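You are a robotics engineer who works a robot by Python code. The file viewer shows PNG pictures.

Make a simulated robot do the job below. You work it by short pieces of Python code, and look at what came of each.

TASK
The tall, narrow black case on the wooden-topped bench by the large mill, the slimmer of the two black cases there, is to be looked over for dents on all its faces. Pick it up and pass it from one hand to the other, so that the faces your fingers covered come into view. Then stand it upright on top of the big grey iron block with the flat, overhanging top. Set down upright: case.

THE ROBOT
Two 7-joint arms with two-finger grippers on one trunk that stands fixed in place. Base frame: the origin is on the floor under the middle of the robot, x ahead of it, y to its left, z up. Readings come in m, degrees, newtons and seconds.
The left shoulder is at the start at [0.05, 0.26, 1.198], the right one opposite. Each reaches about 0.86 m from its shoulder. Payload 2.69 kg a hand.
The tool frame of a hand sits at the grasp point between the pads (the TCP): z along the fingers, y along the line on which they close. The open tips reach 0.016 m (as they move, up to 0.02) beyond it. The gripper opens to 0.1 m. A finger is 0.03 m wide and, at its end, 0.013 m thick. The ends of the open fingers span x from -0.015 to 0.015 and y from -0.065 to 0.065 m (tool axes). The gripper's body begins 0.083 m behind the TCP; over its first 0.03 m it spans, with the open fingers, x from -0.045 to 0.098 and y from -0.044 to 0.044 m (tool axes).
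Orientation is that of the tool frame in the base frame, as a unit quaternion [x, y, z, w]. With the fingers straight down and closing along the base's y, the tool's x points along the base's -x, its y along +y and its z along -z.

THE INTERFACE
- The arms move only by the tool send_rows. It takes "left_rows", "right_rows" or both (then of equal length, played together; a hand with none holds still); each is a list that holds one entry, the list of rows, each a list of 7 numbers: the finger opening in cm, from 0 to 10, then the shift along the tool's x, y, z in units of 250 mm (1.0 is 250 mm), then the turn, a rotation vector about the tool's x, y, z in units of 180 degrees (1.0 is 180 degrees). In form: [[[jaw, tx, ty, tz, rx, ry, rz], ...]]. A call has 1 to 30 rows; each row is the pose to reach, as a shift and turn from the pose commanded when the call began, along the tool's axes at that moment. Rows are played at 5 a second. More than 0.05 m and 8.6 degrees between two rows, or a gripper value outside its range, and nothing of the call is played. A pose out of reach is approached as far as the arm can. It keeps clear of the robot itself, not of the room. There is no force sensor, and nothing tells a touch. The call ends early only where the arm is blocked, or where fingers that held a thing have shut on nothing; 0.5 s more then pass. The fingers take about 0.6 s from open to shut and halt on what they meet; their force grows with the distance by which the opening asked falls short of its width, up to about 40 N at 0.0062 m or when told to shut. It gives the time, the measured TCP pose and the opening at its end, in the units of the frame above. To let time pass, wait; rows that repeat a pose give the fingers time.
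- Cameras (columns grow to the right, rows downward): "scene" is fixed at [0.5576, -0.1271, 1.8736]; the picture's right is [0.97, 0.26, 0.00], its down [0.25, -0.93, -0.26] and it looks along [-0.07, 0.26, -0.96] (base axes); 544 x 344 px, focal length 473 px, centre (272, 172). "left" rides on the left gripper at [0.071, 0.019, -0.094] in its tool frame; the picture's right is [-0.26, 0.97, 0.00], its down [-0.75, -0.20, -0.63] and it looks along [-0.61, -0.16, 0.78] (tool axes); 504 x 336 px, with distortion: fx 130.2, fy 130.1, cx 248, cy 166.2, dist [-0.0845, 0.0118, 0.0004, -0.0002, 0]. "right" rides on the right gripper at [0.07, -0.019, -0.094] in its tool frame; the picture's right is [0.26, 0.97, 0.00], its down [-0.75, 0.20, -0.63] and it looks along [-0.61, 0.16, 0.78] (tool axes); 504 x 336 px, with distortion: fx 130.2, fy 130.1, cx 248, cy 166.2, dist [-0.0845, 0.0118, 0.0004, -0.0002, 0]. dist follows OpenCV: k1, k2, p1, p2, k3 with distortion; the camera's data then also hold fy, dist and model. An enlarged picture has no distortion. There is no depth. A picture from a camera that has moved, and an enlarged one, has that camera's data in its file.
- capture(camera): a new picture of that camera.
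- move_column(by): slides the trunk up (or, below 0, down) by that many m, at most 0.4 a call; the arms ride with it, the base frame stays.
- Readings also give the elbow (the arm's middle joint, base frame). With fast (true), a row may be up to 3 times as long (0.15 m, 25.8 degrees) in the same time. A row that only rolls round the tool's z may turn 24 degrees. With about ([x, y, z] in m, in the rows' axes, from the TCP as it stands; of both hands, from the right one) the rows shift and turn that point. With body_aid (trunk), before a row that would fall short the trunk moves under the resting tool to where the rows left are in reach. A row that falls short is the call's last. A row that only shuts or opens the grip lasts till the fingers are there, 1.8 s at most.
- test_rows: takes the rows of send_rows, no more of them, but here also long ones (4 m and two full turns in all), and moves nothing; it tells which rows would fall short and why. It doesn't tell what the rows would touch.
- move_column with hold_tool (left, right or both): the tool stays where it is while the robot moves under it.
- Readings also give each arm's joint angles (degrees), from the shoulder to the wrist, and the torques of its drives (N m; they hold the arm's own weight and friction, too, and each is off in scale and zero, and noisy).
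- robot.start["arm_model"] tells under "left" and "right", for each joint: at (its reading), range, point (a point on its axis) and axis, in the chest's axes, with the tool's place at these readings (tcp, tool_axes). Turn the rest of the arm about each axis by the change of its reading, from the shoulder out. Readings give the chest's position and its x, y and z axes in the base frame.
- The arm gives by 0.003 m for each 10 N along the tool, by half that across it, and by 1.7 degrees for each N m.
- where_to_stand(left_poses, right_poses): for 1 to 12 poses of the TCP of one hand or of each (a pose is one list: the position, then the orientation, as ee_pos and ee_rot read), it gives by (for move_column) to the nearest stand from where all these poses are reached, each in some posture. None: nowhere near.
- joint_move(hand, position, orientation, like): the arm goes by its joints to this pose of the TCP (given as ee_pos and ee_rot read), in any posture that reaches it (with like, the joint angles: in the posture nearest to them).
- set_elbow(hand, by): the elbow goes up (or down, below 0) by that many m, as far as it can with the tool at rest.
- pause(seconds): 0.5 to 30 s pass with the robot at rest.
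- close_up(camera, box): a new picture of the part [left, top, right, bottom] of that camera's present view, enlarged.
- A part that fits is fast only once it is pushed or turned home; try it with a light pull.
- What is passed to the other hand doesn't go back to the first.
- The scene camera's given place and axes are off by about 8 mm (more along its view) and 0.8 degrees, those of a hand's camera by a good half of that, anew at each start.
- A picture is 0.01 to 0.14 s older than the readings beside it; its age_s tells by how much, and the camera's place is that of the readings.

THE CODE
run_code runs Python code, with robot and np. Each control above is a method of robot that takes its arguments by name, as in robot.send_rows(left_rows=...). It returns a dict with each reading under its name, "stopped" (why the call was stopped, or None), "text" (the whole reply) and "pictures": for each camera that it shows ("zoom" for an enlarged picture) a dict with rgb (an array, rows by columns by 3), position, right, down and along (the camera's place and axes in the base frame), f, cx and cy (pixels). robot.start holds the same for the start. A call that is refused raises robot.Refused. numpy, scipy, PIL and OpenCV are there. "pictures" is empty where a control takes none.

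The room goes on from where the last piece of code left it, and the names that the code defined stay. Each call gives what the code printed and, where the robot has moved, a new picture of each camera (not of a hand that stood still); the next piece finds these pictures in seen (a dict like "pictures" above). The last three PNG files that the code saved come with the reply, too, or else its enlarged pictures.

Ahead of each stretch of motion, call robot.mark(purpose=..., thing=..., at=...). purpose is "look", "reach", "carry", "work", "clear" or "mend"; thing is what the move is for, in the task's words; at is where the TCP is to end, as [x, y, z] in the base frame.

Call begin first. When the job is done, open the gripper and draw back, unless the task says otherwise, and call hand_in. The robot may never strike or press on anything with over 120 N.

Request:
begin()

```text
The code runs in /workdir/runs/start0.
t: 0.0
left_ee_pos: [0.4087, 0.1761, 1.3253]
left_ee_rot: [0.001, 1.0, -0.001, 0.001]
left_width: 0.1002
left_joint angles: [130.0, 33.3, -85.9, 87.9, -54.8, 115.2, -116.1]
left_joint torques: [11.96, -1.42, 5.53, -3.65, -0.09, -0.14, -0.01]
left_elbow: [0.2673, 0.4297, 1.3838]
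right_ee_pos: [0.4683, -0.2114, 1.3372]
right_ee_rot: [0.001, 1.0, 0.0, 0.002]
right_width: 0.0998
right_joint angles: [132.8, 31.3, -95.6, 74.2, -57.8, 115.2, -131.5]
right_joint torques: [15.04, -2.69, 6.19, -2.64, 0.09, -0.03, -0.07]
right_elbow: [0.2644, -0.412, 1.3974]
trunk travel left (down, up): [-0.256, 0.066]
chest position: [-0.0014, 0.0016, 1.1985]
chest axes: [[1.0, 0.0, 0.0], [0.0, 1.0, 0.0], [0.0, 0.0, 1.0]]
at 0 s; pictures: scene, right, left
```

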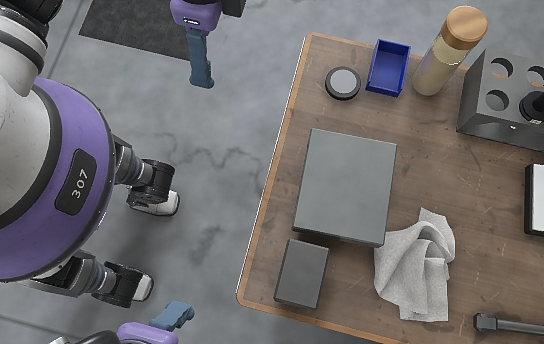

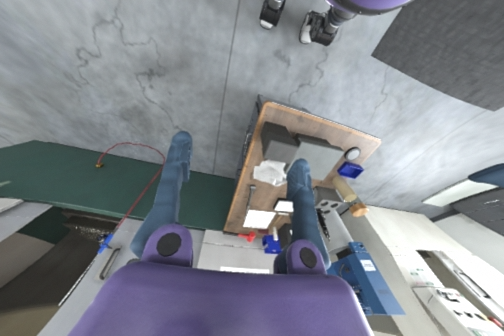

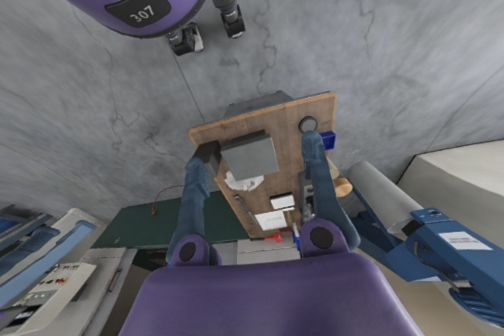

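```python
import json, cv2
from PIL import Image
S=robot.start
print(S.keys())
print(S['arm_model'])
for k,p in S['pictures'].items():
    print(k,{a:(b if a!='rgb' else b.shape) for a,b in p.items()})
z=robot.close_up(camera='scene',box=[230,110,460,330])
print(z['text']); print({a:(b if a!='rgb' else b.shape) for a,b in z['pictures']['zoom'].items()})
Z1=z['pictures']['zoom']
z=robot.close_up(camera='right',box=[230,90,390,240]);ZR=z['pictures']['zoom']
z=robot.close_up(camera='left',box=[180,90,350,240]);ZL=z['pictures']['zoom']
```

```text
dict_keys(['stopped', 'text', 't', 'left_ee_pos', 'left_ee_rot', 'left_width', 'left_joint angles', 'left_joint torques', 'left_elbow', 'right_ee_pos', 'right_ee_rot', 'right_width', 'right_joint angles', 'right_joint torques', 'right_elbow', 'trunk travel left (down, up)', 'chest position', 'chest axes', 'pictures', 'arm_model'])
{'left': {'at': [129.96, 33.34, -85.9, 87.91, -54.82, 115.16, -116.12], 'range': [[-66.0, 170.0], [-23.0, 147.0], [-147.0, 147.0], [2.0, 144.0], [-164.0, 164.0], [-115.0, 115.0], [-172.0, 172.0]], 'point': [[0.05, 0.1914, 0.0], [0.05, 0.26, 0.0], [0.1134, 0.3144, 0.0531], [0.2688, 0.4247, 0.1852], [0.322, 0.3531, 0.2393], [0.4085, 0.1762, 0.332], [0.4085, 0.1762, 0.277]], 'axis': [[0.0, -1.0, 0.0], [-0.6423, 0.0, 0.7665], [-0.6404, -0.5496, -0.5366], [0.6708, -0.0598, -0.7393], [-0.3973, 0.8127, -0.4262], [0.8983, 0.4393, 0.0003], [-0.0008, 0.001, 1.0]], 'slides': [False, False, False, False, False, False, False], 'tcp': [0.4086, 0.176, 0.127], 'tool_axes': [[-1.0, 0.001, -0.0008], [0.001, 1.0, -0.001], [0.0008, -0.001, -1.0]]}, 'right': {'at': [132.77, 31.3, -95.62, 74.23, -57.79, 115.16, -131.49], 'range': [[-66.0, 170.0], [-23.0, 147.0], [-147.0, 147.0], [2.0, 144.0], [-164.0, 164.0], [-115.0, 115.0],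 [-172.0, 172.0]], 'point': [[0.05, -0.1914, 0.0], [0.05, -0.26, 0.0], [0.1121, -0.3114, 0.0574], [0.2659, -0.4145, 0.197], [0.337, -0.3597, 0.2504], [0.4675, -0.2124, 0.3431], [0.4675, -0.2124, 0.2881]], 'axis': [[0.0, -1.0, 0.0], [0.679, 0.0, -0.7341], [0.6272, -0.5196, 0.5802], [-0.6384, 0.0837, 0.7651], [0.5997, 0.6772, 0.4264], [-0.7485, 0.6632, -0.0005], [0.0012, 0.0007, -1.0]], 'slides': [False, False, False, False, False, False, False], 'tcp': [0.4677, -0.2123, 0.1381], 'tool_axes': [[-1.0, 0.001, -0.0012], [0.001, 1.0, 0.0007], [0.0012, 0.0007, -1.0]]}}
scene {'position': array([ 0.5576, -0.1271,  1.8736]), 'right': array([0.9655, 0.2605, 0.    ]), 'down': array([ 0.2513, -0.9311, -0.2645]), 'along': array([-0.0689,  0.2553, -0.9644]), 'f': 472.6, 'cx': 272.0, 'cy': 172.0, 'age_s': 0.137, 'rgb': (344, 544, 3)}
right {'position': array([ 0.3975, -0.2303,  1.4292]), 'right': array([-2.575e-01,  9.663e-01,  5.000e-04]), 'down': array([0.7495, 0.1994, 0.6312]), 'along': array([ 0.6099,  0.1629, -0.7756]), 'f': 130.2, 'cx': 248.0, 'cy': 166.2, 'fy': 130.1, 'dist': array([-0.0845,  0.0118,  0.0004, -0.0002,  0.    ]), 'model': 'radial', 'age_s': 0.12, 'rgb': (336, 504, 3)}
left {'position': array([0.3374, 0.1938, 1.4188]), 'right': array([ 2.591e-01,  9.658e-01, -6.000e-04]), 'down': array([ 0.7498, -0.2008,  0.6305]), 'along': array([ 0.6088, -0.1638, -0.7762]), 'f': 130.2, 'cx': 248.0, 'cy': 166.2, 'fy': 130.1, 'dist': array([-0.0845,  0.0118,  0.0004, -0.0002,  0.    ]), 'model': 'radial', 'age_s': 0.119, 'rgb': (336, 504, 3)}
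1.56 times; it has an f, cx and cy of its own
{'position': array([ 0.5576, -0.1271,  1.8736]), 'right': array([0.9655, 0.2605, 0.    ]), 'down': array([ 0.2513, -0.9311, -0.2645]), 'along': array([-0.0689,  0.2553, -0.9644]), 'f': 738.9, 'cx': 157.9, 'cy': 96.9, 'age_s': 0.137, 'rgb': (344, 544, 3)}
at 0 s; pictures: 002_zoom.png, 003_zoom.png, 004_zoom.png
```

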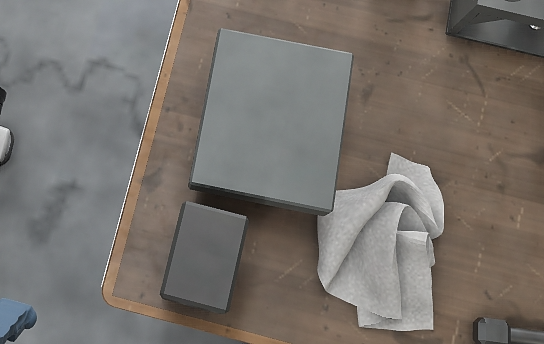

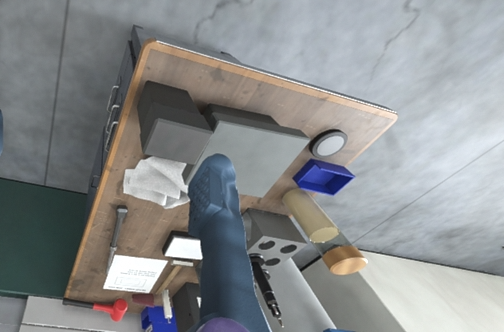

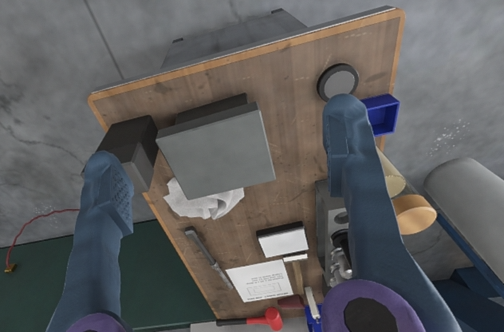

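```python
def zoom(cam,box,name=None,sc=2):
    z=robot.close_up(camera=cam,box=box)['pictures']['zoom']
    if name:
        Image.fromarray(z['rgb']).resize((z['rgb'].shape[1]*sc,z['rgb'].shape[0]*sc),Image.LANCZOS).save(name)
    return z
a=zoom('right',[240,180,330,260],'a.png')
b=zoom('left',[235,170,335,250],'b.png')
c=zoom('scene',[430,30,544,250],'c.png')
```

```text
at 0 s; pictures: a.png, b.png, c.png
```

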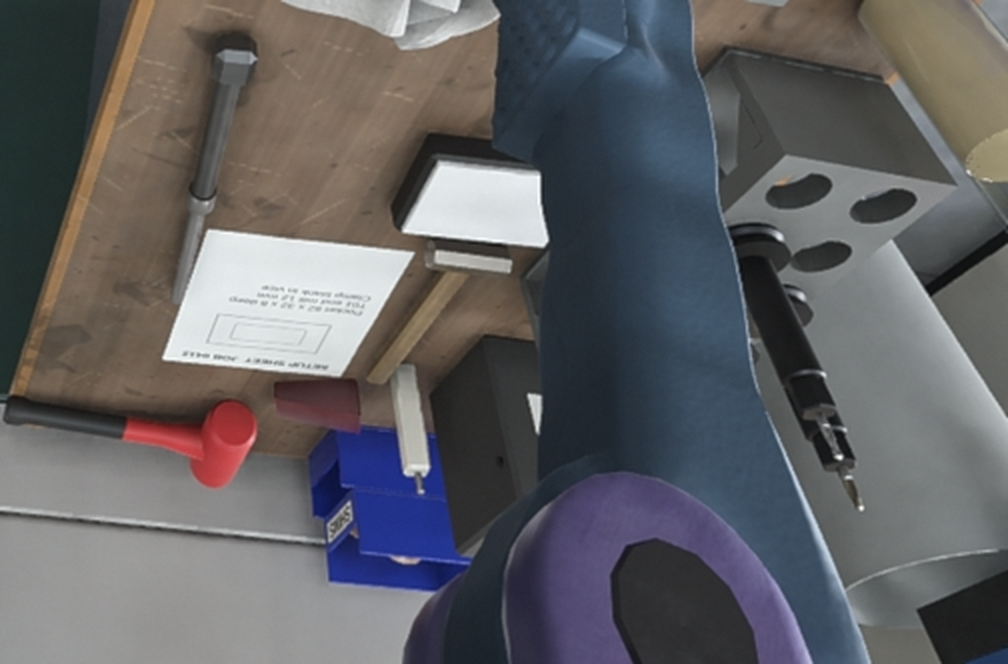

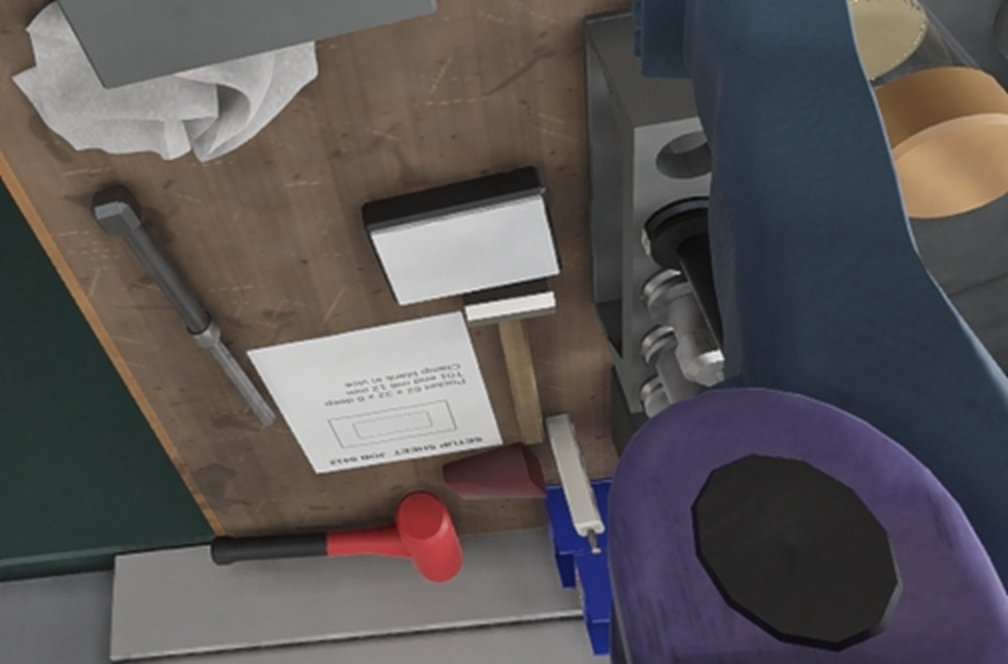

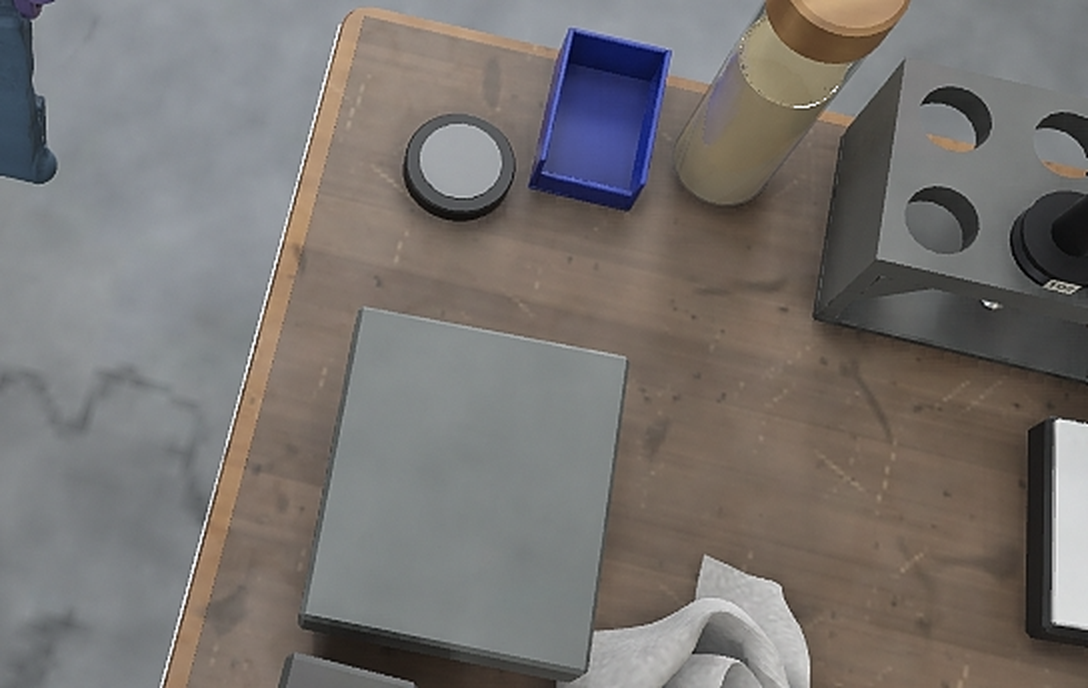

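```python
ZR=zoom('right',[255,110,345,180],'a.png')
ZL=zoom('left',[185,115,285,190],'b.png')
ZS=zoom('scene',[250,220,360,320],'c.png')
for z in (ZR,ZL,ZS): print({a:(b if a!='rgb' else b.shape) for a,b in z.items()})
```

```text
{'position': array([ 0.3975, -0.2303,  1.4292]), 'right': array([-2.575e-01,  9.663e-01,  5.000e-04]), 'down': array([0.7495, 0.1994, 0.6312]), 'along': array([ 0.6099,  0.1629, -0.7756]), 'f': 579.0, 'cx': 5.8, 'cy': 267.3, 'age_s': 0.12, 'rgb': (332, 504, 3)}
{'position': array([0.3374, 0.1938, 1.4188]), 'right': array([ 2.591e-01,  9.658e-01, -6.000e-04]), 'down': array([ 0.7498, -0.2008,  0.6305]), 'along': array([ 0.6088, -0.1638, -0.7762]), 'f': 558.7, 'cx': 310.7, 'cy': 227.3, 'age_s': 0.119, 'rgb': (332, 504, 3)}
{'position': array([ 0.5576, -0.1271,  1.8736]), 'right': array([0.9655, 0.2605, 0.    ]), 'down': array([ 0.2513, -0.9311, -0.2645]), 'along': array([-0.0689,  0.2553, -0.9644]), 'f': 1625.6, 'cx': 158.5, 'cy': -165.1, 'age_s': 0.137, 'rgb': (344, 544, 3)}
at 0 s; pictures: a.png, b.png, c.png
```

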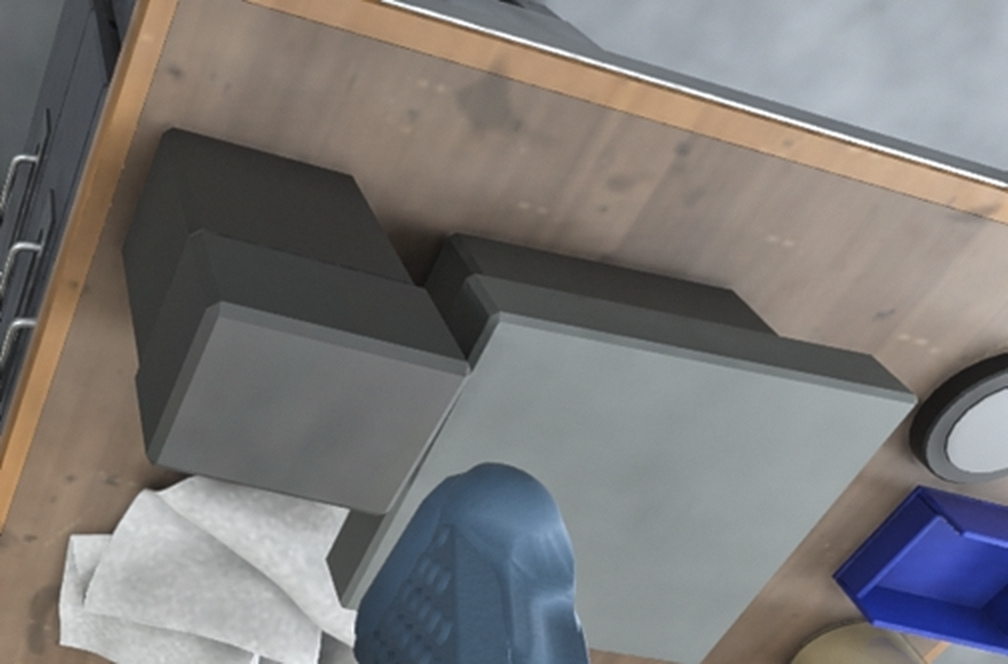

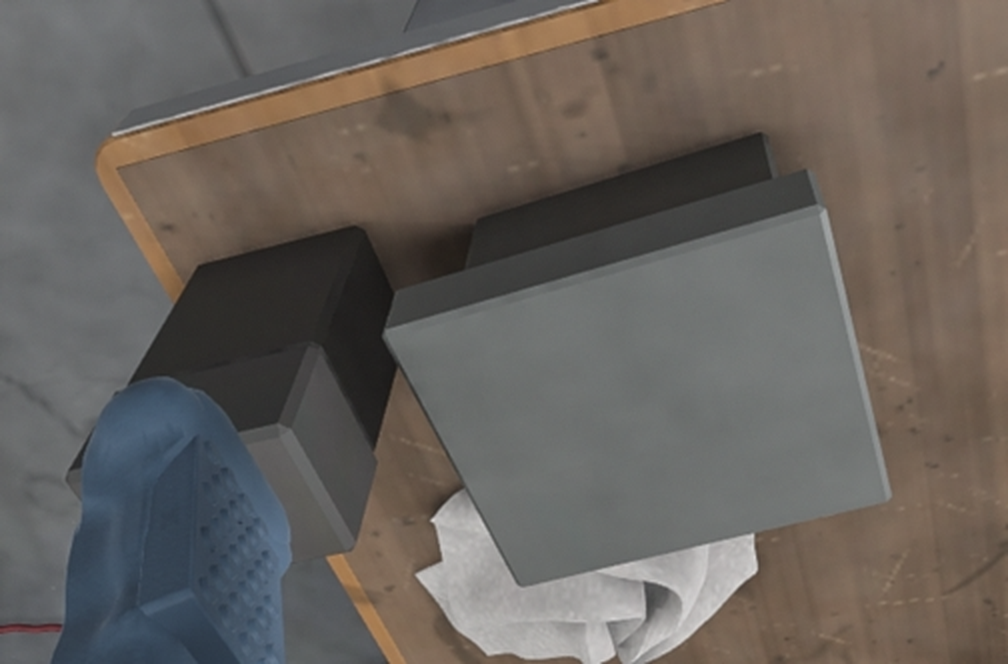

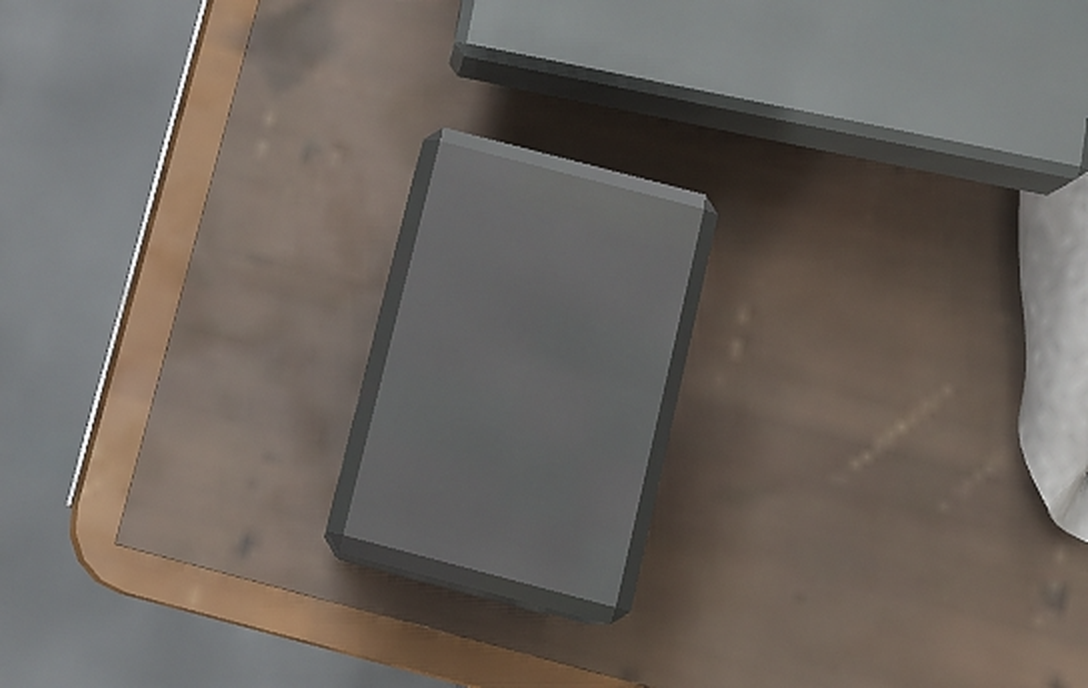

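```python
def ray(z,u,v,sc=2):
    u=(u+0.5)/sc-0.5 if False else u/sc; v=v/sc
    d=np.array(z['along'])+np.array(z['right'])*(u-z['cx'])/z['f']+np.array(z['down'])*(v-z['cy'])/z['f']
    return np.array(z['position']),d/np.linalg.norm(d)
def tri(*rs):
    A=np.zeros((3,3));b=np.zeros(3)
    for o,d in rs:
        M=np.eye(3)-np.outer(d,d);A+=M;b+=M@o
    p=np.linalg.solve(A,b)
    return p.round(4),[round(float(np.linalg.norm(np.cross(p-o,d))),4) for o,d in rs]
def atz(r,zz):
    o,d=r; return (o+d*(zz-o[2])/d[2]).round(4)
print('A',tri(ray(ZS,443,143),ray(ZR,464,375),ray(ZL,279,437)))
print('B',tri(ray(ZS,705,209),ray(ZR,387,513),ray(ZL,342,552)))
print('C',tri(ray(ZS,616,608),ray(ZR,160,463)))
print('D',tri(ray(ZS,343,534),ray(ZR,220,316)))
print('Ab',tri(ray(ZR,352,176),ray(ZL,358,227)))
print('Db',tri(ray(ZR,172,128),ray(ZL,198,266)))
print('bench corner',tri(ray(ZS,116,543),ray(ZL,118,167)))
print('spot',tri(ray(ZS,246,544),ray(ZL,167,228),ray(ZR,175,72)))
print('blk00',tri(ray(ZS,467,44),ray(ZL,388,338),ray(ZR,498,321)))
print('blk01',tri(ray(Z1,222,29,1),ray(ZL,821,213),ray(ZR,913,403)))
print('blk11',tri(ray(Z1,351,54,1),ray(ZL,886,498)))
print('blk10',tri(ray(ZS,1080,167),ray(ZL,521,585)))
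```

```text
A (array([ 0.5665, -0.0163,  1.066 ]), [0.0078, 0.0022, 0.006])
B (array([ 0.6311, -0.0159,  1.0683]), [0.0065, 0.002, 0.0049])
C (array([ 0.6262, -0.116 ,  1.0809]), [0.0035, 0.0035])
D (array([ 0.5605, -0.1176,  1.0865]), [0.0024, 0.0024])
Ab (array([ 0.569 , -0.0135,  0.884 ]), [0.0018, 0.0018])
Db (array([ 0.5686, -0.1063,  0.8848]), [0.0012, 0.0012])
bench corner (array([ 0.5057, -0.1327,  0.8679]), [0.0089, 0.0089])
spot (array([ 0.5418, -0.1181,  0.883 ]), [0.0112, 0.0071, 0.0046])
blk00 (array([0.567 , 0.0194, 1.0071]), [0.0088, 0.0067, 0.0027])
blk01 (array([0.555 , 0.2118, 1.0103]), [0.0069, 0.0059, 0.0029])
blk11 (array([0.7131, 0.2206, 1.0112]), [0.0047, 0.0047])
blk10 (array([0.7308, 0.0281, 1.0035]), [0.0055, 0.0055])
at 0 s; pictures: none, as the robot has not moved
```

```python
from scipy.spatial.transform import Rotation as Rot, Slerp
from scipy.optimize import least_squares
def proj(z,P,dp=np.zeros(3),dr=np.zeros(3),sc=2):
    R=Rot.from_rotvec(dr).as_matrix()
    q=np.asarray(P)-(np.array(z['position'])+dp)
    a=q@(R@z['along'])
    return np.array([z['cx']+z['f']*(q@(R@z['right']))/a, z['cy']+z['f']*(q@(R@z['down']))/a])*sc
def bx(c,yaw,sx,sy,zz):
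    return np.array([c[0]+np.cos(yaw)*sx-np.sin(yaw)*sy,c[1]+np.sin(yaw)*sx+np.cos(yaw)*sy,zz])
def model(x):
    cx,cy,yaw,hx,hy,zt,zb,bhx,bhy, kx,ky,kyaw,khx,khy,kz, p1x,p1y,p2x,p2y=x[:19]
    c=(cx,cy);k=(kx,ky)
    return dict(A=bx(c,yaw,-hx,hy,zt),B=bx(c,yaw,hx,hy,zt),C=bx(c,yaw,hx,-hy,zt),D=bx(c,yaw,-hx,-hy,zt),
      Ab=bx(c,yaw,-bhx,bhy,zb),Db=bx(c,yaw,-bhx,-bhy,zb),Cb=bx(c,yaw,bhx,-bhy,zb),
      k00=bx(k,kyaw,-khx,-khy,kz),k01=bx(k,kyaw,-khx,khy,kz),k11=bx(k,kyaw,khx,khy,kz),k10=bx(k,kyaw,khx,-khy,kz),
      p1=np.array([p1x,p1y,zb]),p2=np.array([p2x,p2y,zb]))
obs=[('A',ZS,0,443,143),('A',ZR,1,464,375),('A',ZL,2,279,437),('B',ZS,0,705,209),('B',ZR,1,387,513),('B',ZL,2,342,552),
('C',ZS,0,616,608),('C',ZR,1,160,463),('D',ZS,0,343,534),('D',ZR,1,220,316),('Ab',ZR,1,352,176),('Ab',ZL,2,358,227),('Db',ZR,1,170,129),('Db',ZL,2,198,266),('Cb',ZR,1,123,250),
('p1',ZS,0,116,543),('p1',ZL,2,118,167),('p2',ZS,0,246,544),('p2',ZL,2,167,228),('p2',ZR,1,175,72),
('k00',ZS,0,467,44),('k00',ZL,2,388,338),('k00',ZR,1,498,321),('k01',Z1,0,444,58),('k01',ZL,2,821,213),('k01',ZR,1,913,403),('k11',Z1,0,702,108),('k11',ZL,2,886,498),('k10',ZS,0,1080,167),('k10',ZL,2,521,585)]
def res(x):
    M=model(x);r=[]
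    cam=x[19:].reshape(3,6)
    for n,z,i,u,v in obs:
        r+=list((proj(z,M[n],cam[i,:3],cam[i,3:])-[u,v])/2.5)
    for i,s in enumerate([1,.55,.55]):
        r+=list(cam[i,:3]/(0.006*s))+list(cam[i,3:]/np.radians(0.6*s))
    return np.array(r)
x0=np.r_[0.597,-0.065,0,0.033,0.05,1.07,0.88,0.033,0.048,0.64,0.12,0.05,0.08,0.095,1.01,0.5,-0.13,0.54,-0.118,np.zeros(18)]
s=least_squares(res,x0);print(s.x[:19].round(4));print(s.x[19:].reshape(3,6).round(4));print(np.abs(s.fun).max(),s.cost)
print(np.sqrt(np.diag(np.linalg.inv(s.jac.T@s.jac)))[:19].round(4))
X0=s.x.copy()
AM=S['arm_model']
def fk(h,q,chest=np.array([-0.0014,0.0016,1.1985]),pts=False):
    m=AM[h];R=np.eye(3);t=np.zeros(3);P=[]
    for i in range(7):
        p=np.array(m['point'][i]);a=np.array(m['axis'][i]);a=a/np.linalg.norm(a)
        P.append(R@p+t+chest)
        Ri=Rot.from_rotvec(a*np.radians(q[i]-m['at'][i])).as_matrix()
        t=t+R@(p-Ri@p);R=R@Ri
    out=(R@np.array(m['tcp'])+t+chest, R@np.array(m['tool_axes']).T)
    return out+(np.array(P),) if pts else out
def ik(h,p,R,q0,w=1e-4):
    lo,hi=np.array(AM[h]['range']).T
    def f(q):
        pp,RR=fk(h,q);return np.r_[pp-p,0.3*Rot.from_matrix(RR@R.T).as_rotvec(),w*np.radians(q-q0)*10]
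    s=least_squares(f,np.clip(q0,lo+.01,hi-.01),bounds=(lo,hi));return s.x,np.linalg.norm(s.fun[:6])
def frame(z,x):
    z=np.array(z,float);z/=np.linalg.norm(z);x=np.array(x,float);x-=z*(x@z);x/=np.linalg.norm(x);return np.c_[x,np.cross(z,x),z]
qR=np.array(S['right_joint angles']);qL=np.array(S['left_joint angles'])
for tilt in (0,20,40):
  t=np.radians(tilt)
  for up in (1,-1):
    R=frame([0,np.cos(t),-np.sin(t)],[0,0,up]); q,e=ik('right',np.array([0.597,-0.07,0.97]),R,qR)
    print('R',tilt,up,q.round(0),round(e,4),np.degrees((Rot.from_matrix(R)*Rot.from_quat(S['right_ee_rot']).inv()).magnitude()).round())
    R=frame([0,-np.cos(t),-np.sin(t)],[0,0,up]); q,e=ik('left',np.array([0.6,0.05,1.22]),R,qL)
    print('L',tilt,up,q.round(0),round(e,4))
```

```text
[ 6.059e-01 -6.060e-02  6.000e-04  3.330e-02  4.850e-02  1.060e+00
  8.724e-01  3.300e-02  4.790e-02  6.514e-01  1.275e-01  5.460e-02
  8.280e-02  9.870e-02  9.972e-01  5.103e-01 -1.233e-01  5.476e-01
 -1.144e-01]
[[ 0.0041 -0.0012 -0.0085  0.0145 -0.0074 -0.0105]
 [ 0.0001 -0.0017  0.0005 -0.0026 -0.002  -0.0001]
 [-0.0013  0.0021  0.002   0.0027  0.0029  0.0026]]
1.4104390715576602 10.999353432938312
[0.0034 0.0027 0.0059 0.0004 0.0005 0.0052 0.0076 0.0007 0.0008 0.0039
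 0.0033 0.0049 0.0009 0.0011 0.006  0.0033 0.003  0.0034 0.003 ]
R 0 1 [  65.   29.  -84.   55.   -6.   64. -110.] 0.0 120.0
L 0 1 [ 87.  34. -80.  71. -10.  54. -82.] 0.0
R 0 -1 [  85.   22. -133.   55. -138.  -70. -131.] 0.0 120.0
L 0 -1 [ 112.   29. -127.   71. -142.  -59. -109.] 0.0
R 20 1 [ 77.  32. -95.  65. -19.  53. -95.] 0.0 109.0
L 20 1 [ 99.  32. -88.  69. -25.  59. -67.] 0.0
R 20 -1 [  99.   20. -145.   65. -143.  -57. -125.] 0.0 109.0
L 20 -1 [ 106.   41.  -99.  108.  -90.   14. -172.] 0.1586
R 40 1 [  89.   30. -106.   69.  -34.   50.  -76.] 0.0 100.0
L 40 1 [107.  26. -93.  63. -38.  70. -55.] 0.0
R 40 -1 [ 108.   17. -147.   69. -161.  -47. -106.] 0.0 100.0
L 40 -1 [  92.   32.  -68.  102.  -90.   62. -172.] 0.165
at 0 s; pictures: none, as the robot has not moved
```

```python
cmd={h:(np.array(S[h+'_ee_pos']),Rot.from_quat(S[h+'_ee_rot']).as_matrix()) for h in ('left','right')}
def rows(h,poses,jaws):
    p0,R0=cmd[h];out=[]
    if np.isscalar(jaws): jaws=[jaws]*len(poses)
    for (p,R),j in zip(poses,jaws):
        out.append([float(j)]+list(map(float,R0.T@(p-p0)/0.25))+list(map(float,Rot.from_matrix(R0.T@R).as_rotvec()/np.pi)))
    return [out]
def ease(n,a=0.3):
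    t=np.arange(1,n+1)/n;v=1/(1-a)
    return np.where(t<a,v*t*t/(2*a),np.where(t>1-a,1-v*(1-t)**2/(2*a),v*(t-a/2)))
def path(h,p1,R1,n,via=(),start=None):
    p0,R0=start or cmd[h]
    C=np.array([p0,*via,p1],float);u=np.linspace(0,1,400)
    from math import comb
    k=len(C)-1;B=sum(comb(k,i)*((1-u)**(k-i)*u**i)[:,None]*C[i] for i in range(k+1))
    L=np.r_[0,np.cumsum(np.linalg.norm(np.diff(B,axis=0),axis=1))];L=L/max(L[-1],1e-9)
    rv=Rot.from_matrix(R0.T@R1).as_rotvec()
    return [(np.array([np.interp(s,L,B[:,i]) for i in range(3)]),R0@Rot.from_rotvec(rv*s).as_matrix()) for s in ease(n)]
def show(r):
    for k in r:
        if k not in('text','pictures'): print(k,r[k])
def go(**kw):
    a={h+'_rows':rows(h,*v) for h,v in kw.items()}
    r=robot.send_rows(**a)
    for h,v in kw.items(): cmd[h]=v[0][-1]
    show(r);return r
t=np.radians(35);RG=frame([0,np.cos(t),-np.sin(t)],[0,0,1])
pG=np.array([0.606,-0.063,1.033]);pPre=pG-0.11*RG[:,2]
P=path('right',pPre,RG,18,via=[pPre-0.07*RG[:,2]])
print(robot.test_rows(right_rows=rows('right',P+[(pG,RG),(pG+[0,0,.1],RG),(np.array([.58,0,1.22]),RG)],10))['text'])
q=qR
for p,R in P[1::2]+[(pG,RG)]:
    q,e=ik('right',p,R,q);print(p.round(3),q.round(),round(e,4),fk('right',q,pts=True)[2][3].round(2))
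sc=S['pictures']['scene']
print('bottle base',atz(ray(sc,430,80,1),0.88))
```

```text
every row is in reach
[ 0.473 -0.211  1.33 ] [ 132.   31.  -96.   73.  -57.  115. -130.] 0.0 [ 0.27 -0.41  1.39]
[ 0.488 -0.211  1.309] [ 129.   32.  -97.   71.  -55.  112. -125.] 0.0 [ 0.28 -0.41  1.38]
[ 0.511 -0.209  1.274] [ 124.   32.  -99.   67.  -51.  108. -116.] 0.0 [ 0.29 -0.42  1.36]
[ 0.536 -0.206  1.235] [ 118.   34. -100.   64.  -46.  102. -108.] 0.0 [ 0.3  -0.42  1.33]
[ 0.56  -0.2    1.196] [ 112.   35. -100.   62.  -41.   95.  -99.] 0.0 [ 0.31 -0.43  1.3 ]
[ 0.583 -0.191  1.156] [ 106.   36. -100.   61.  -37.   87.  -91.] 0.0 [ 0.32 -0.44  1.27]
[ 0.6   -0.175  1.121] [ 101.   38. -101.   63.  -33.   76.  -83.] 0.0 [ 0.32 -0.45  1.25]
[ 0.606 -0.16   1.101] [  98.   39. -101.   66.  -30.   68.  -78.] 0.0 [ 0.32 -0.45  1.23]
[ 0.606 -0.153  1.096] [  98.   39. -101.   68.  -30.   65.  -76.] 0.0 [ 0.31 -0.45  1.23]
[ 0.606 -0.063  1.033] [  92.   30. -102.   68.  -31.   54.  -75.] 0.0 [ 0.34 -0.41  1.2 ]
bottle base [0.7807 0.4428 0.88  ]
at 0 s; pictures: scene
```

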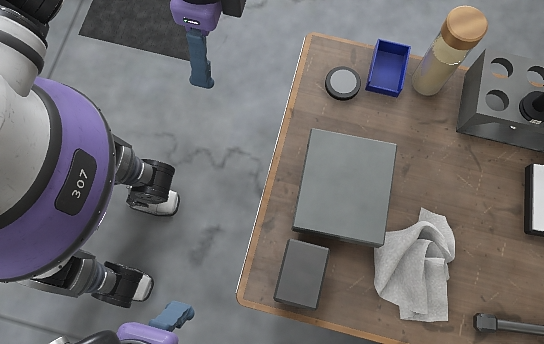

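```python
robot.mark(purpose='reach',thing='tall, narrow black case',at=pG.tolist())
r=go(right=(P,10))
ZR2=zoom('right',[150,60,370,260],'a.png')
ZS2=zoom('scene',[220,210,380,344],'b.png')
print({a:(b if a!='rgb' else b.shape) for a,b in ZR2.items()})
```

```text
stopped None
t 3.9
left_ee_pos [0.4088, 0.1762, 1.3252]
left_ee_rot [0.001, 1.0, -0.001, 0.001]
left_width 0.1002
left_joint angles [129.9, 33.3, -85.9, 87.9, -54.8, 115.2, -116.1]
left_joint torques [12.07, -2.32, 5.48, -3.99, -0.09, -0.1, -0.02]
left_elbow [0.2673, 0.4297, 1.3838]
right_ee_pos [0.6042, -0.1554, 1.0946]
right_ee_rot [0.627, 0.627, 0.326, -0.329]
right_width 0.0998
right_joint angles [101.0, 39.2, -107.3, 68.8, -24.1, 64.1, -78.9]
right_joint torques [18.86, -0.8, 8.07, -0.76, 0.9, -0.17, -0.15]
right_elbow [0.3142, -0.4512, 1.2418]
right joints allow a turn about the tool's z of [270.0, -100.0]
trunk travel left (down, up) [-0.256, 0.066]
chest position [-0.0014, 0.0017, 1.1986]
chest axes [[1.0, 0.0, 0.0], [0.0, 1.0, -0.0001], [0.0, 0.0001, 1.0]]
{'position': array([ 0.5861, -0.1931,  1.2054]), 'right': array([0.967 , 0.1502, 0.2059]), 'down': array([ 0.2017, -0.9448, -0.258 ]), 'along': array([ 0.1558,  0.291 , -0.944 ]), 'f': 190.3, 'cx': 229.8, 'cy': 177.2, 'age_s': 0.121, 'rgb': (332, 504, 3)}
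at 4 s; pictures: scene, right, a.png, b.png
```

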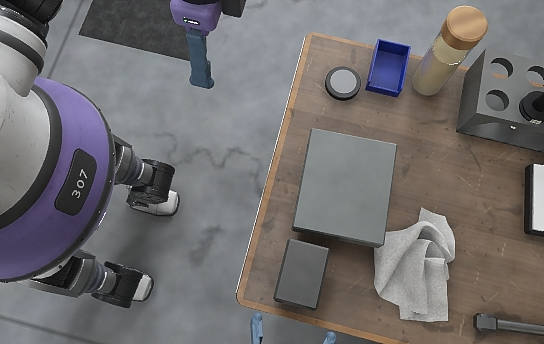

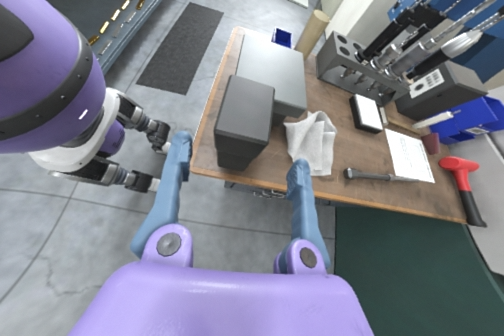

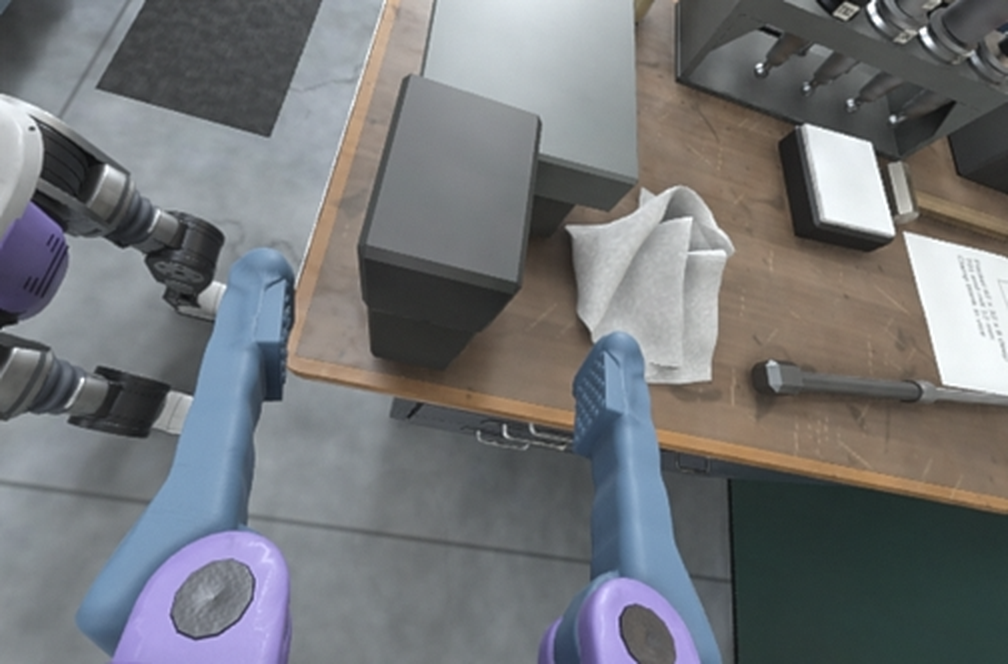

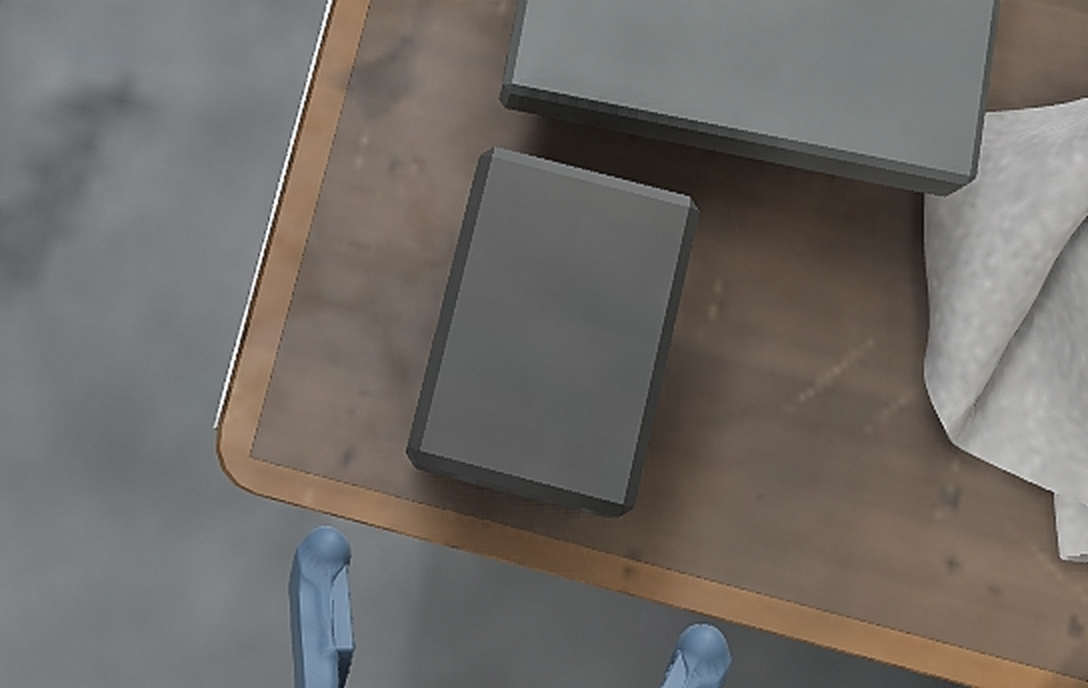

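```python
R1=r
ZR3=zoom('right',[195,65,315,180],'a.png')
ZR4=zoom('right',[220,20,320,120],'b.png')
M=model(X0)
for n in M: print(n,proj(ZR3,M[n]).round(),proj(ZR4,M[n]).round())
```

```text
A [403.  81.] [303. 401.]
B [633. 155.] [539. 477.]
C [602. 459.] [507. 790.]
D [329. 392.] [227. 721.]
Ab [358. 421.] [257. 750.]
Db [320. 594.] [217. 929.]
Cb [452. 621.] [353. 956.]
k00 [403. 170.] [303. 493.]
k01 [ 456. -176.] [358. 138.]
k11 [786. -62.] [696. 255.]
k10 [802. 272.] [713. 597.]
p1 [178. 598.] [ 72. 932.]
p2 [264. 595.] [160. 930.]
at 4 s; pictures: a.png, b.png
```

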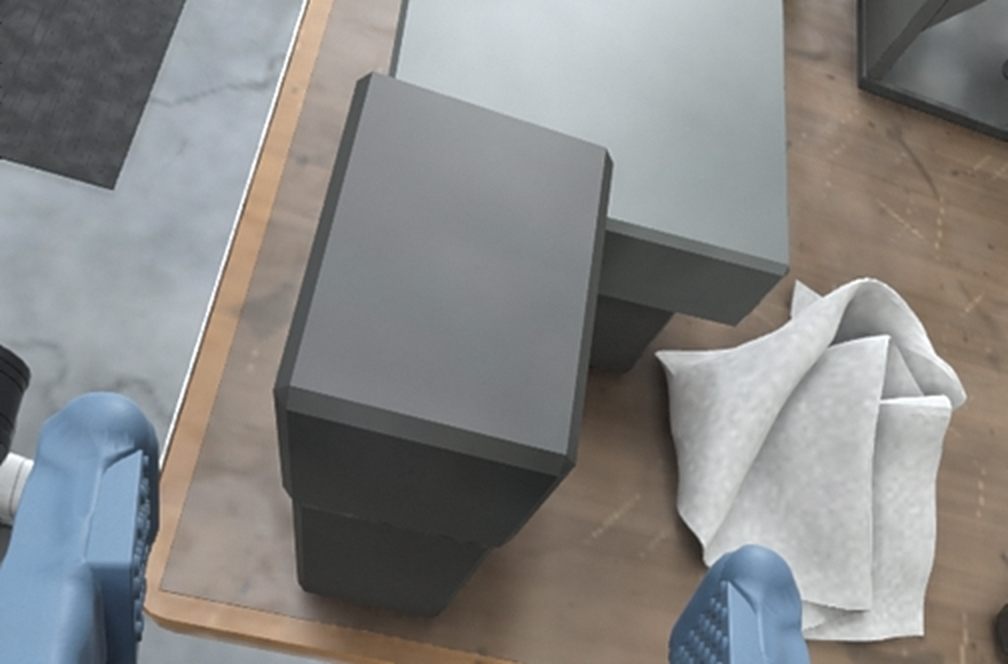

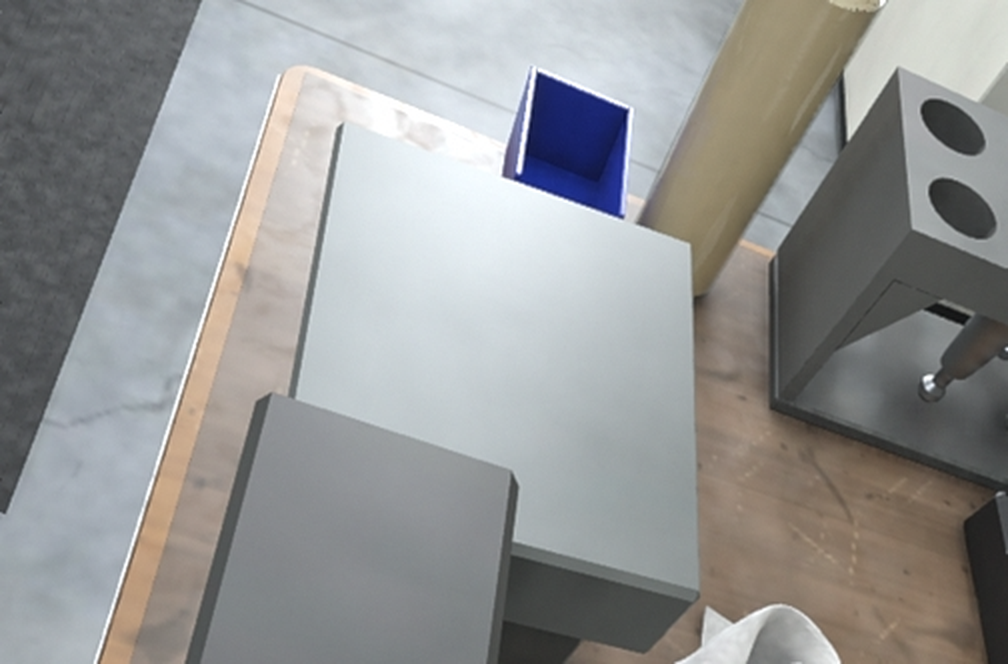

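```python
obs+= [('A',ZR3,1,373,72),('B',ZR3,1,606,148),('C',ZR3,1,567,456),('D',ZR3,1,290,386),('Db',ZR3,1,301,589),('Cb',ZR3,1,438,616),('k10',ZR3,1,784,265),('p1',ZR3,1,161,591),('k01',ZR4,1,344,122),('k11',ZR4,1,688,243),('k10',ZR4,1,695,590)]
def cproj(z,P,c):
    Rc=np.c_[z['right'],z['down'],z['along']]
    return proj(z,P,Rc@c[:3],Rc@c[3:])
def res(x):
    M=model(x);r=[]
    cam=x[19:].reshape(3,6)
    for n,z,i,u,v in obs:
        r+=list((cproj(z,M[n],cam[i])-[u,v])/2.5)
    for i,s in enumerate([1,.55,.55]):
        r+=list(cam[i,:3]/(np.array([.006,.006,.01])*s))+list(cam[i,3:]/np.radians(0.6*s))
    return np.array(r)
s=least_squares(res,x0);print(s.x[:19].round(4));print(s.x[19:].reshape(3,6).round(4));print(np.abs(s.fun).max(),s.cost)
print(np.sqrt(np.diag(np.linalg.inv(s.jac.T@s.jac)))[:19].round(4));X1=s.x.copy()
cam=X1[19:].reshape(3,6)
def cray(z,u,v,c):
    o,d=ray(z,u,v);Rc=np.c_[z['right'],z['down'],z['along']]
    return o+Rc@c[:3],Rot.from_rotvec(Rc@c[3:]).apply(d)
pm=np.array(R1['right_ee_pos']);Rm=Rot.from_quat(R1['right_ee_rot']).as_matrix()
for sy in(-1,1):
    T=pm+Rm@[0,sy*0.0575,0.009];print(T.round(4),cproj(ZS2,T,cam[0]).round(),cproj(ZR3,T,cam[1]).round(),proj(ZR3,T).round())
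o,d=cray(ZR3,492,547,cam[1]);print('lid bottom',o+d*(X1[1]-X1[4]-0.003-o[1])/d[1])
```

```text
[ 0.5982 -0.0604 -0.0032  0.0328  0.0477  1.066   0.8831  0.0327  0.047
  0.6432  0.1245  0.0504  0.0812  0.0971  1.0054  0.5041 -0.1215  0.5406
 -0.113 ]
[[-0.0012  0.0046  0.0155  0.0138  0.0121  0.01  ]
 [ 0.0026 -0.0046 -0.0032 -0.006  -0.0028 -0.001 ]
 [-0.001  -0.0012 -0.0041  0.003  -0.0009  0.0008]]
1.5502341180780814 16.015673006953683
[0.0015 0.0017 0.0047 0.0003 0.0003 0.0028 0.0034 0.0005 0.0006 0.0017
 0.0024 0.004  0.0005 0.0006 0.003  0.0016 0.0018 0.0016 0.0019]
[ 0.5467 -0.1481  1.0897] [329. 566.] [125. 490.] [130. 464.]
[ 0.6617 -0.1479  1.0892] [701. 665.] [734. 620.] [752. 601.]
lid bottom [ 0.62881245 -0.11108992  1.00197281]
at 4 s; pictures: none, as the robot has not moved
```

```python
pG=np.array([0.6005,-0.059,1.040])
robot.mark(purpose='reach',thing='tall, narrow black case',at=pG.tolist())
P=path('right',pG,RG,7,via=[pG-0.08*RG[:,2]])
r=go(right=(P+[P[-1]],[10]*7+[0]))
R2=r
ZR5=zoom('right',[150,90,350,260],'a.png')
ZS5=zoom('scene',[220,210,380,344],'b.png')
ZL5=zoom('left',[165,115,285,200],'c.png')
```

```text
stopped None
t 7.0
left_ee_pos [0.409, 0.1759, 1.3252]
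left_ee_rot [0.001, 1.0, 0.0, 0.001]
left_width 0.1002
left_joint angles [129.9, 33.3, -85.9, 87.9, -54.8, 115.2, -116.1]
left_joint torques [11.7, -1.72, 5.56, -3.91, -0.08, -0.13, 0.0]
left_elbow [0.2673, 0.4297, 1.3838]
right_ee_pos [0.5997, -0.0609, 1.0404]
right_ee_rot [0.625, 0.628, 0.326, -0.328]
right_width 0.0911
right_joint angles [95.9, 30.3, -108.0, 71.0, -25.0, 51.6, -77.4]
right_joint torques [19.64, -1.57, 7.42, 0.86, 0.78, 0.17, -0.03]
right_elbow [0.3423, -0.4101, 1.2205]
right joints allow a turn about the tool's z of [270.0, -110.0]
trunk travel left (down, up) [-0.256, 0.066]
chest position [-0.0011, 0.0015, 1.1986]
chest axes [[1.0, 0.0, -0.0003], [0.0, 1.0, 0.0002], [0.0003, -0.0002, 1.0]]
at 7 s; pictures: scene, right, a.png, b.png, c.png
```

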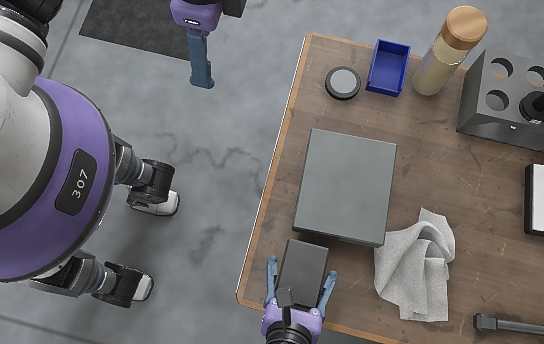

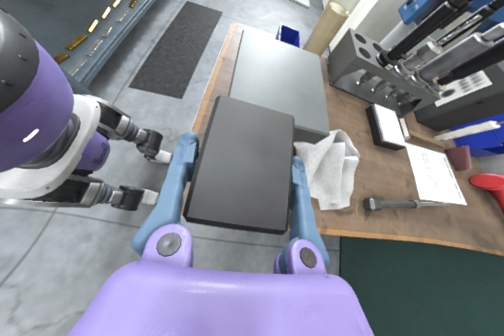

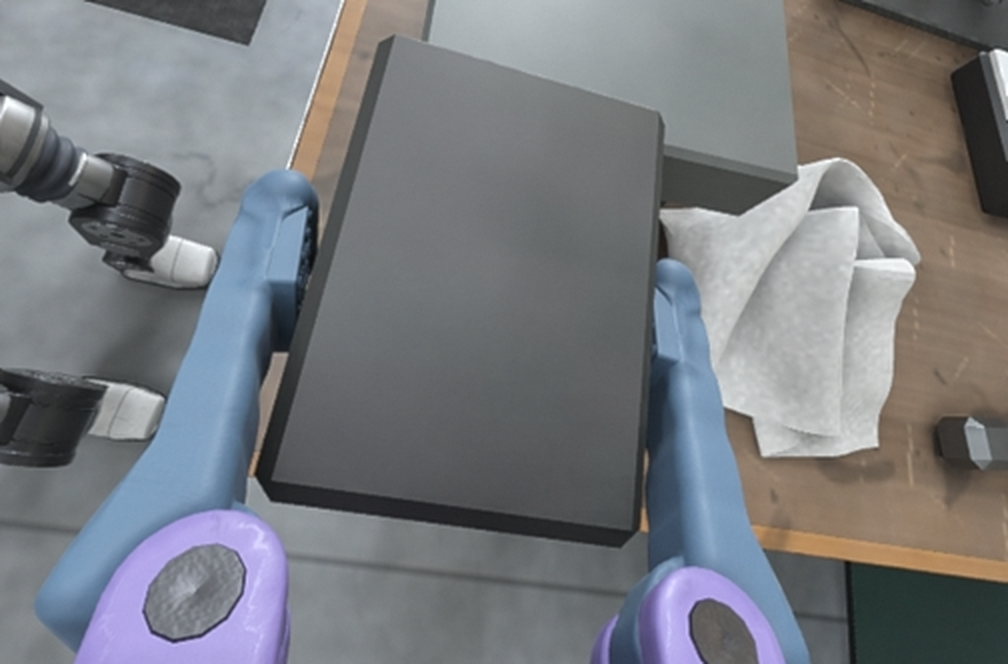

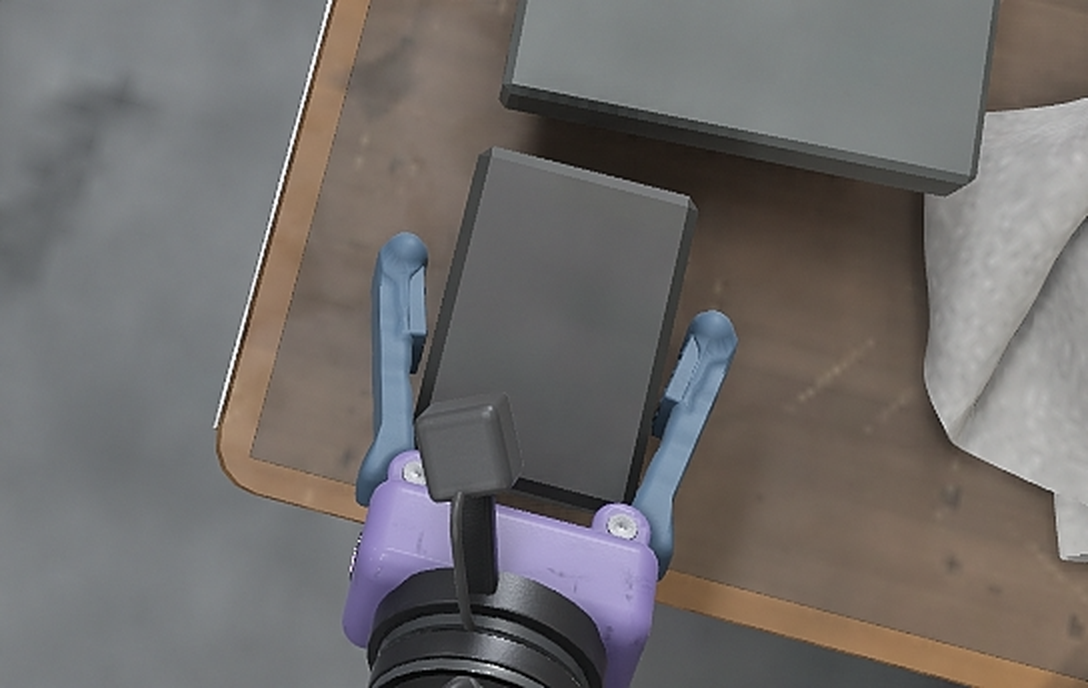

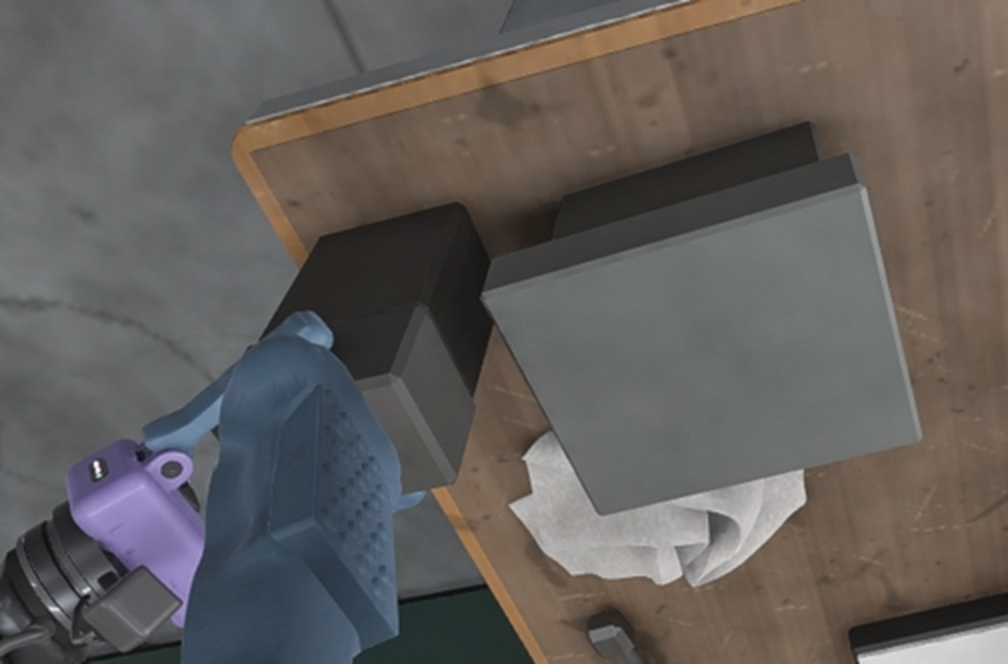

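```python
c=robot.capture(camera='scene');print(c['text'])
ZS6=zoom('scene',[255,250,345,320],'a.png')
ZR6=zoom('right',[130,120,230,260],'b.png')
ZS7=zoom('scene',[160,10,250,95],'c.png')
```

```text
taken
at 7 s; pictures: a.png, b.png, c.png
```

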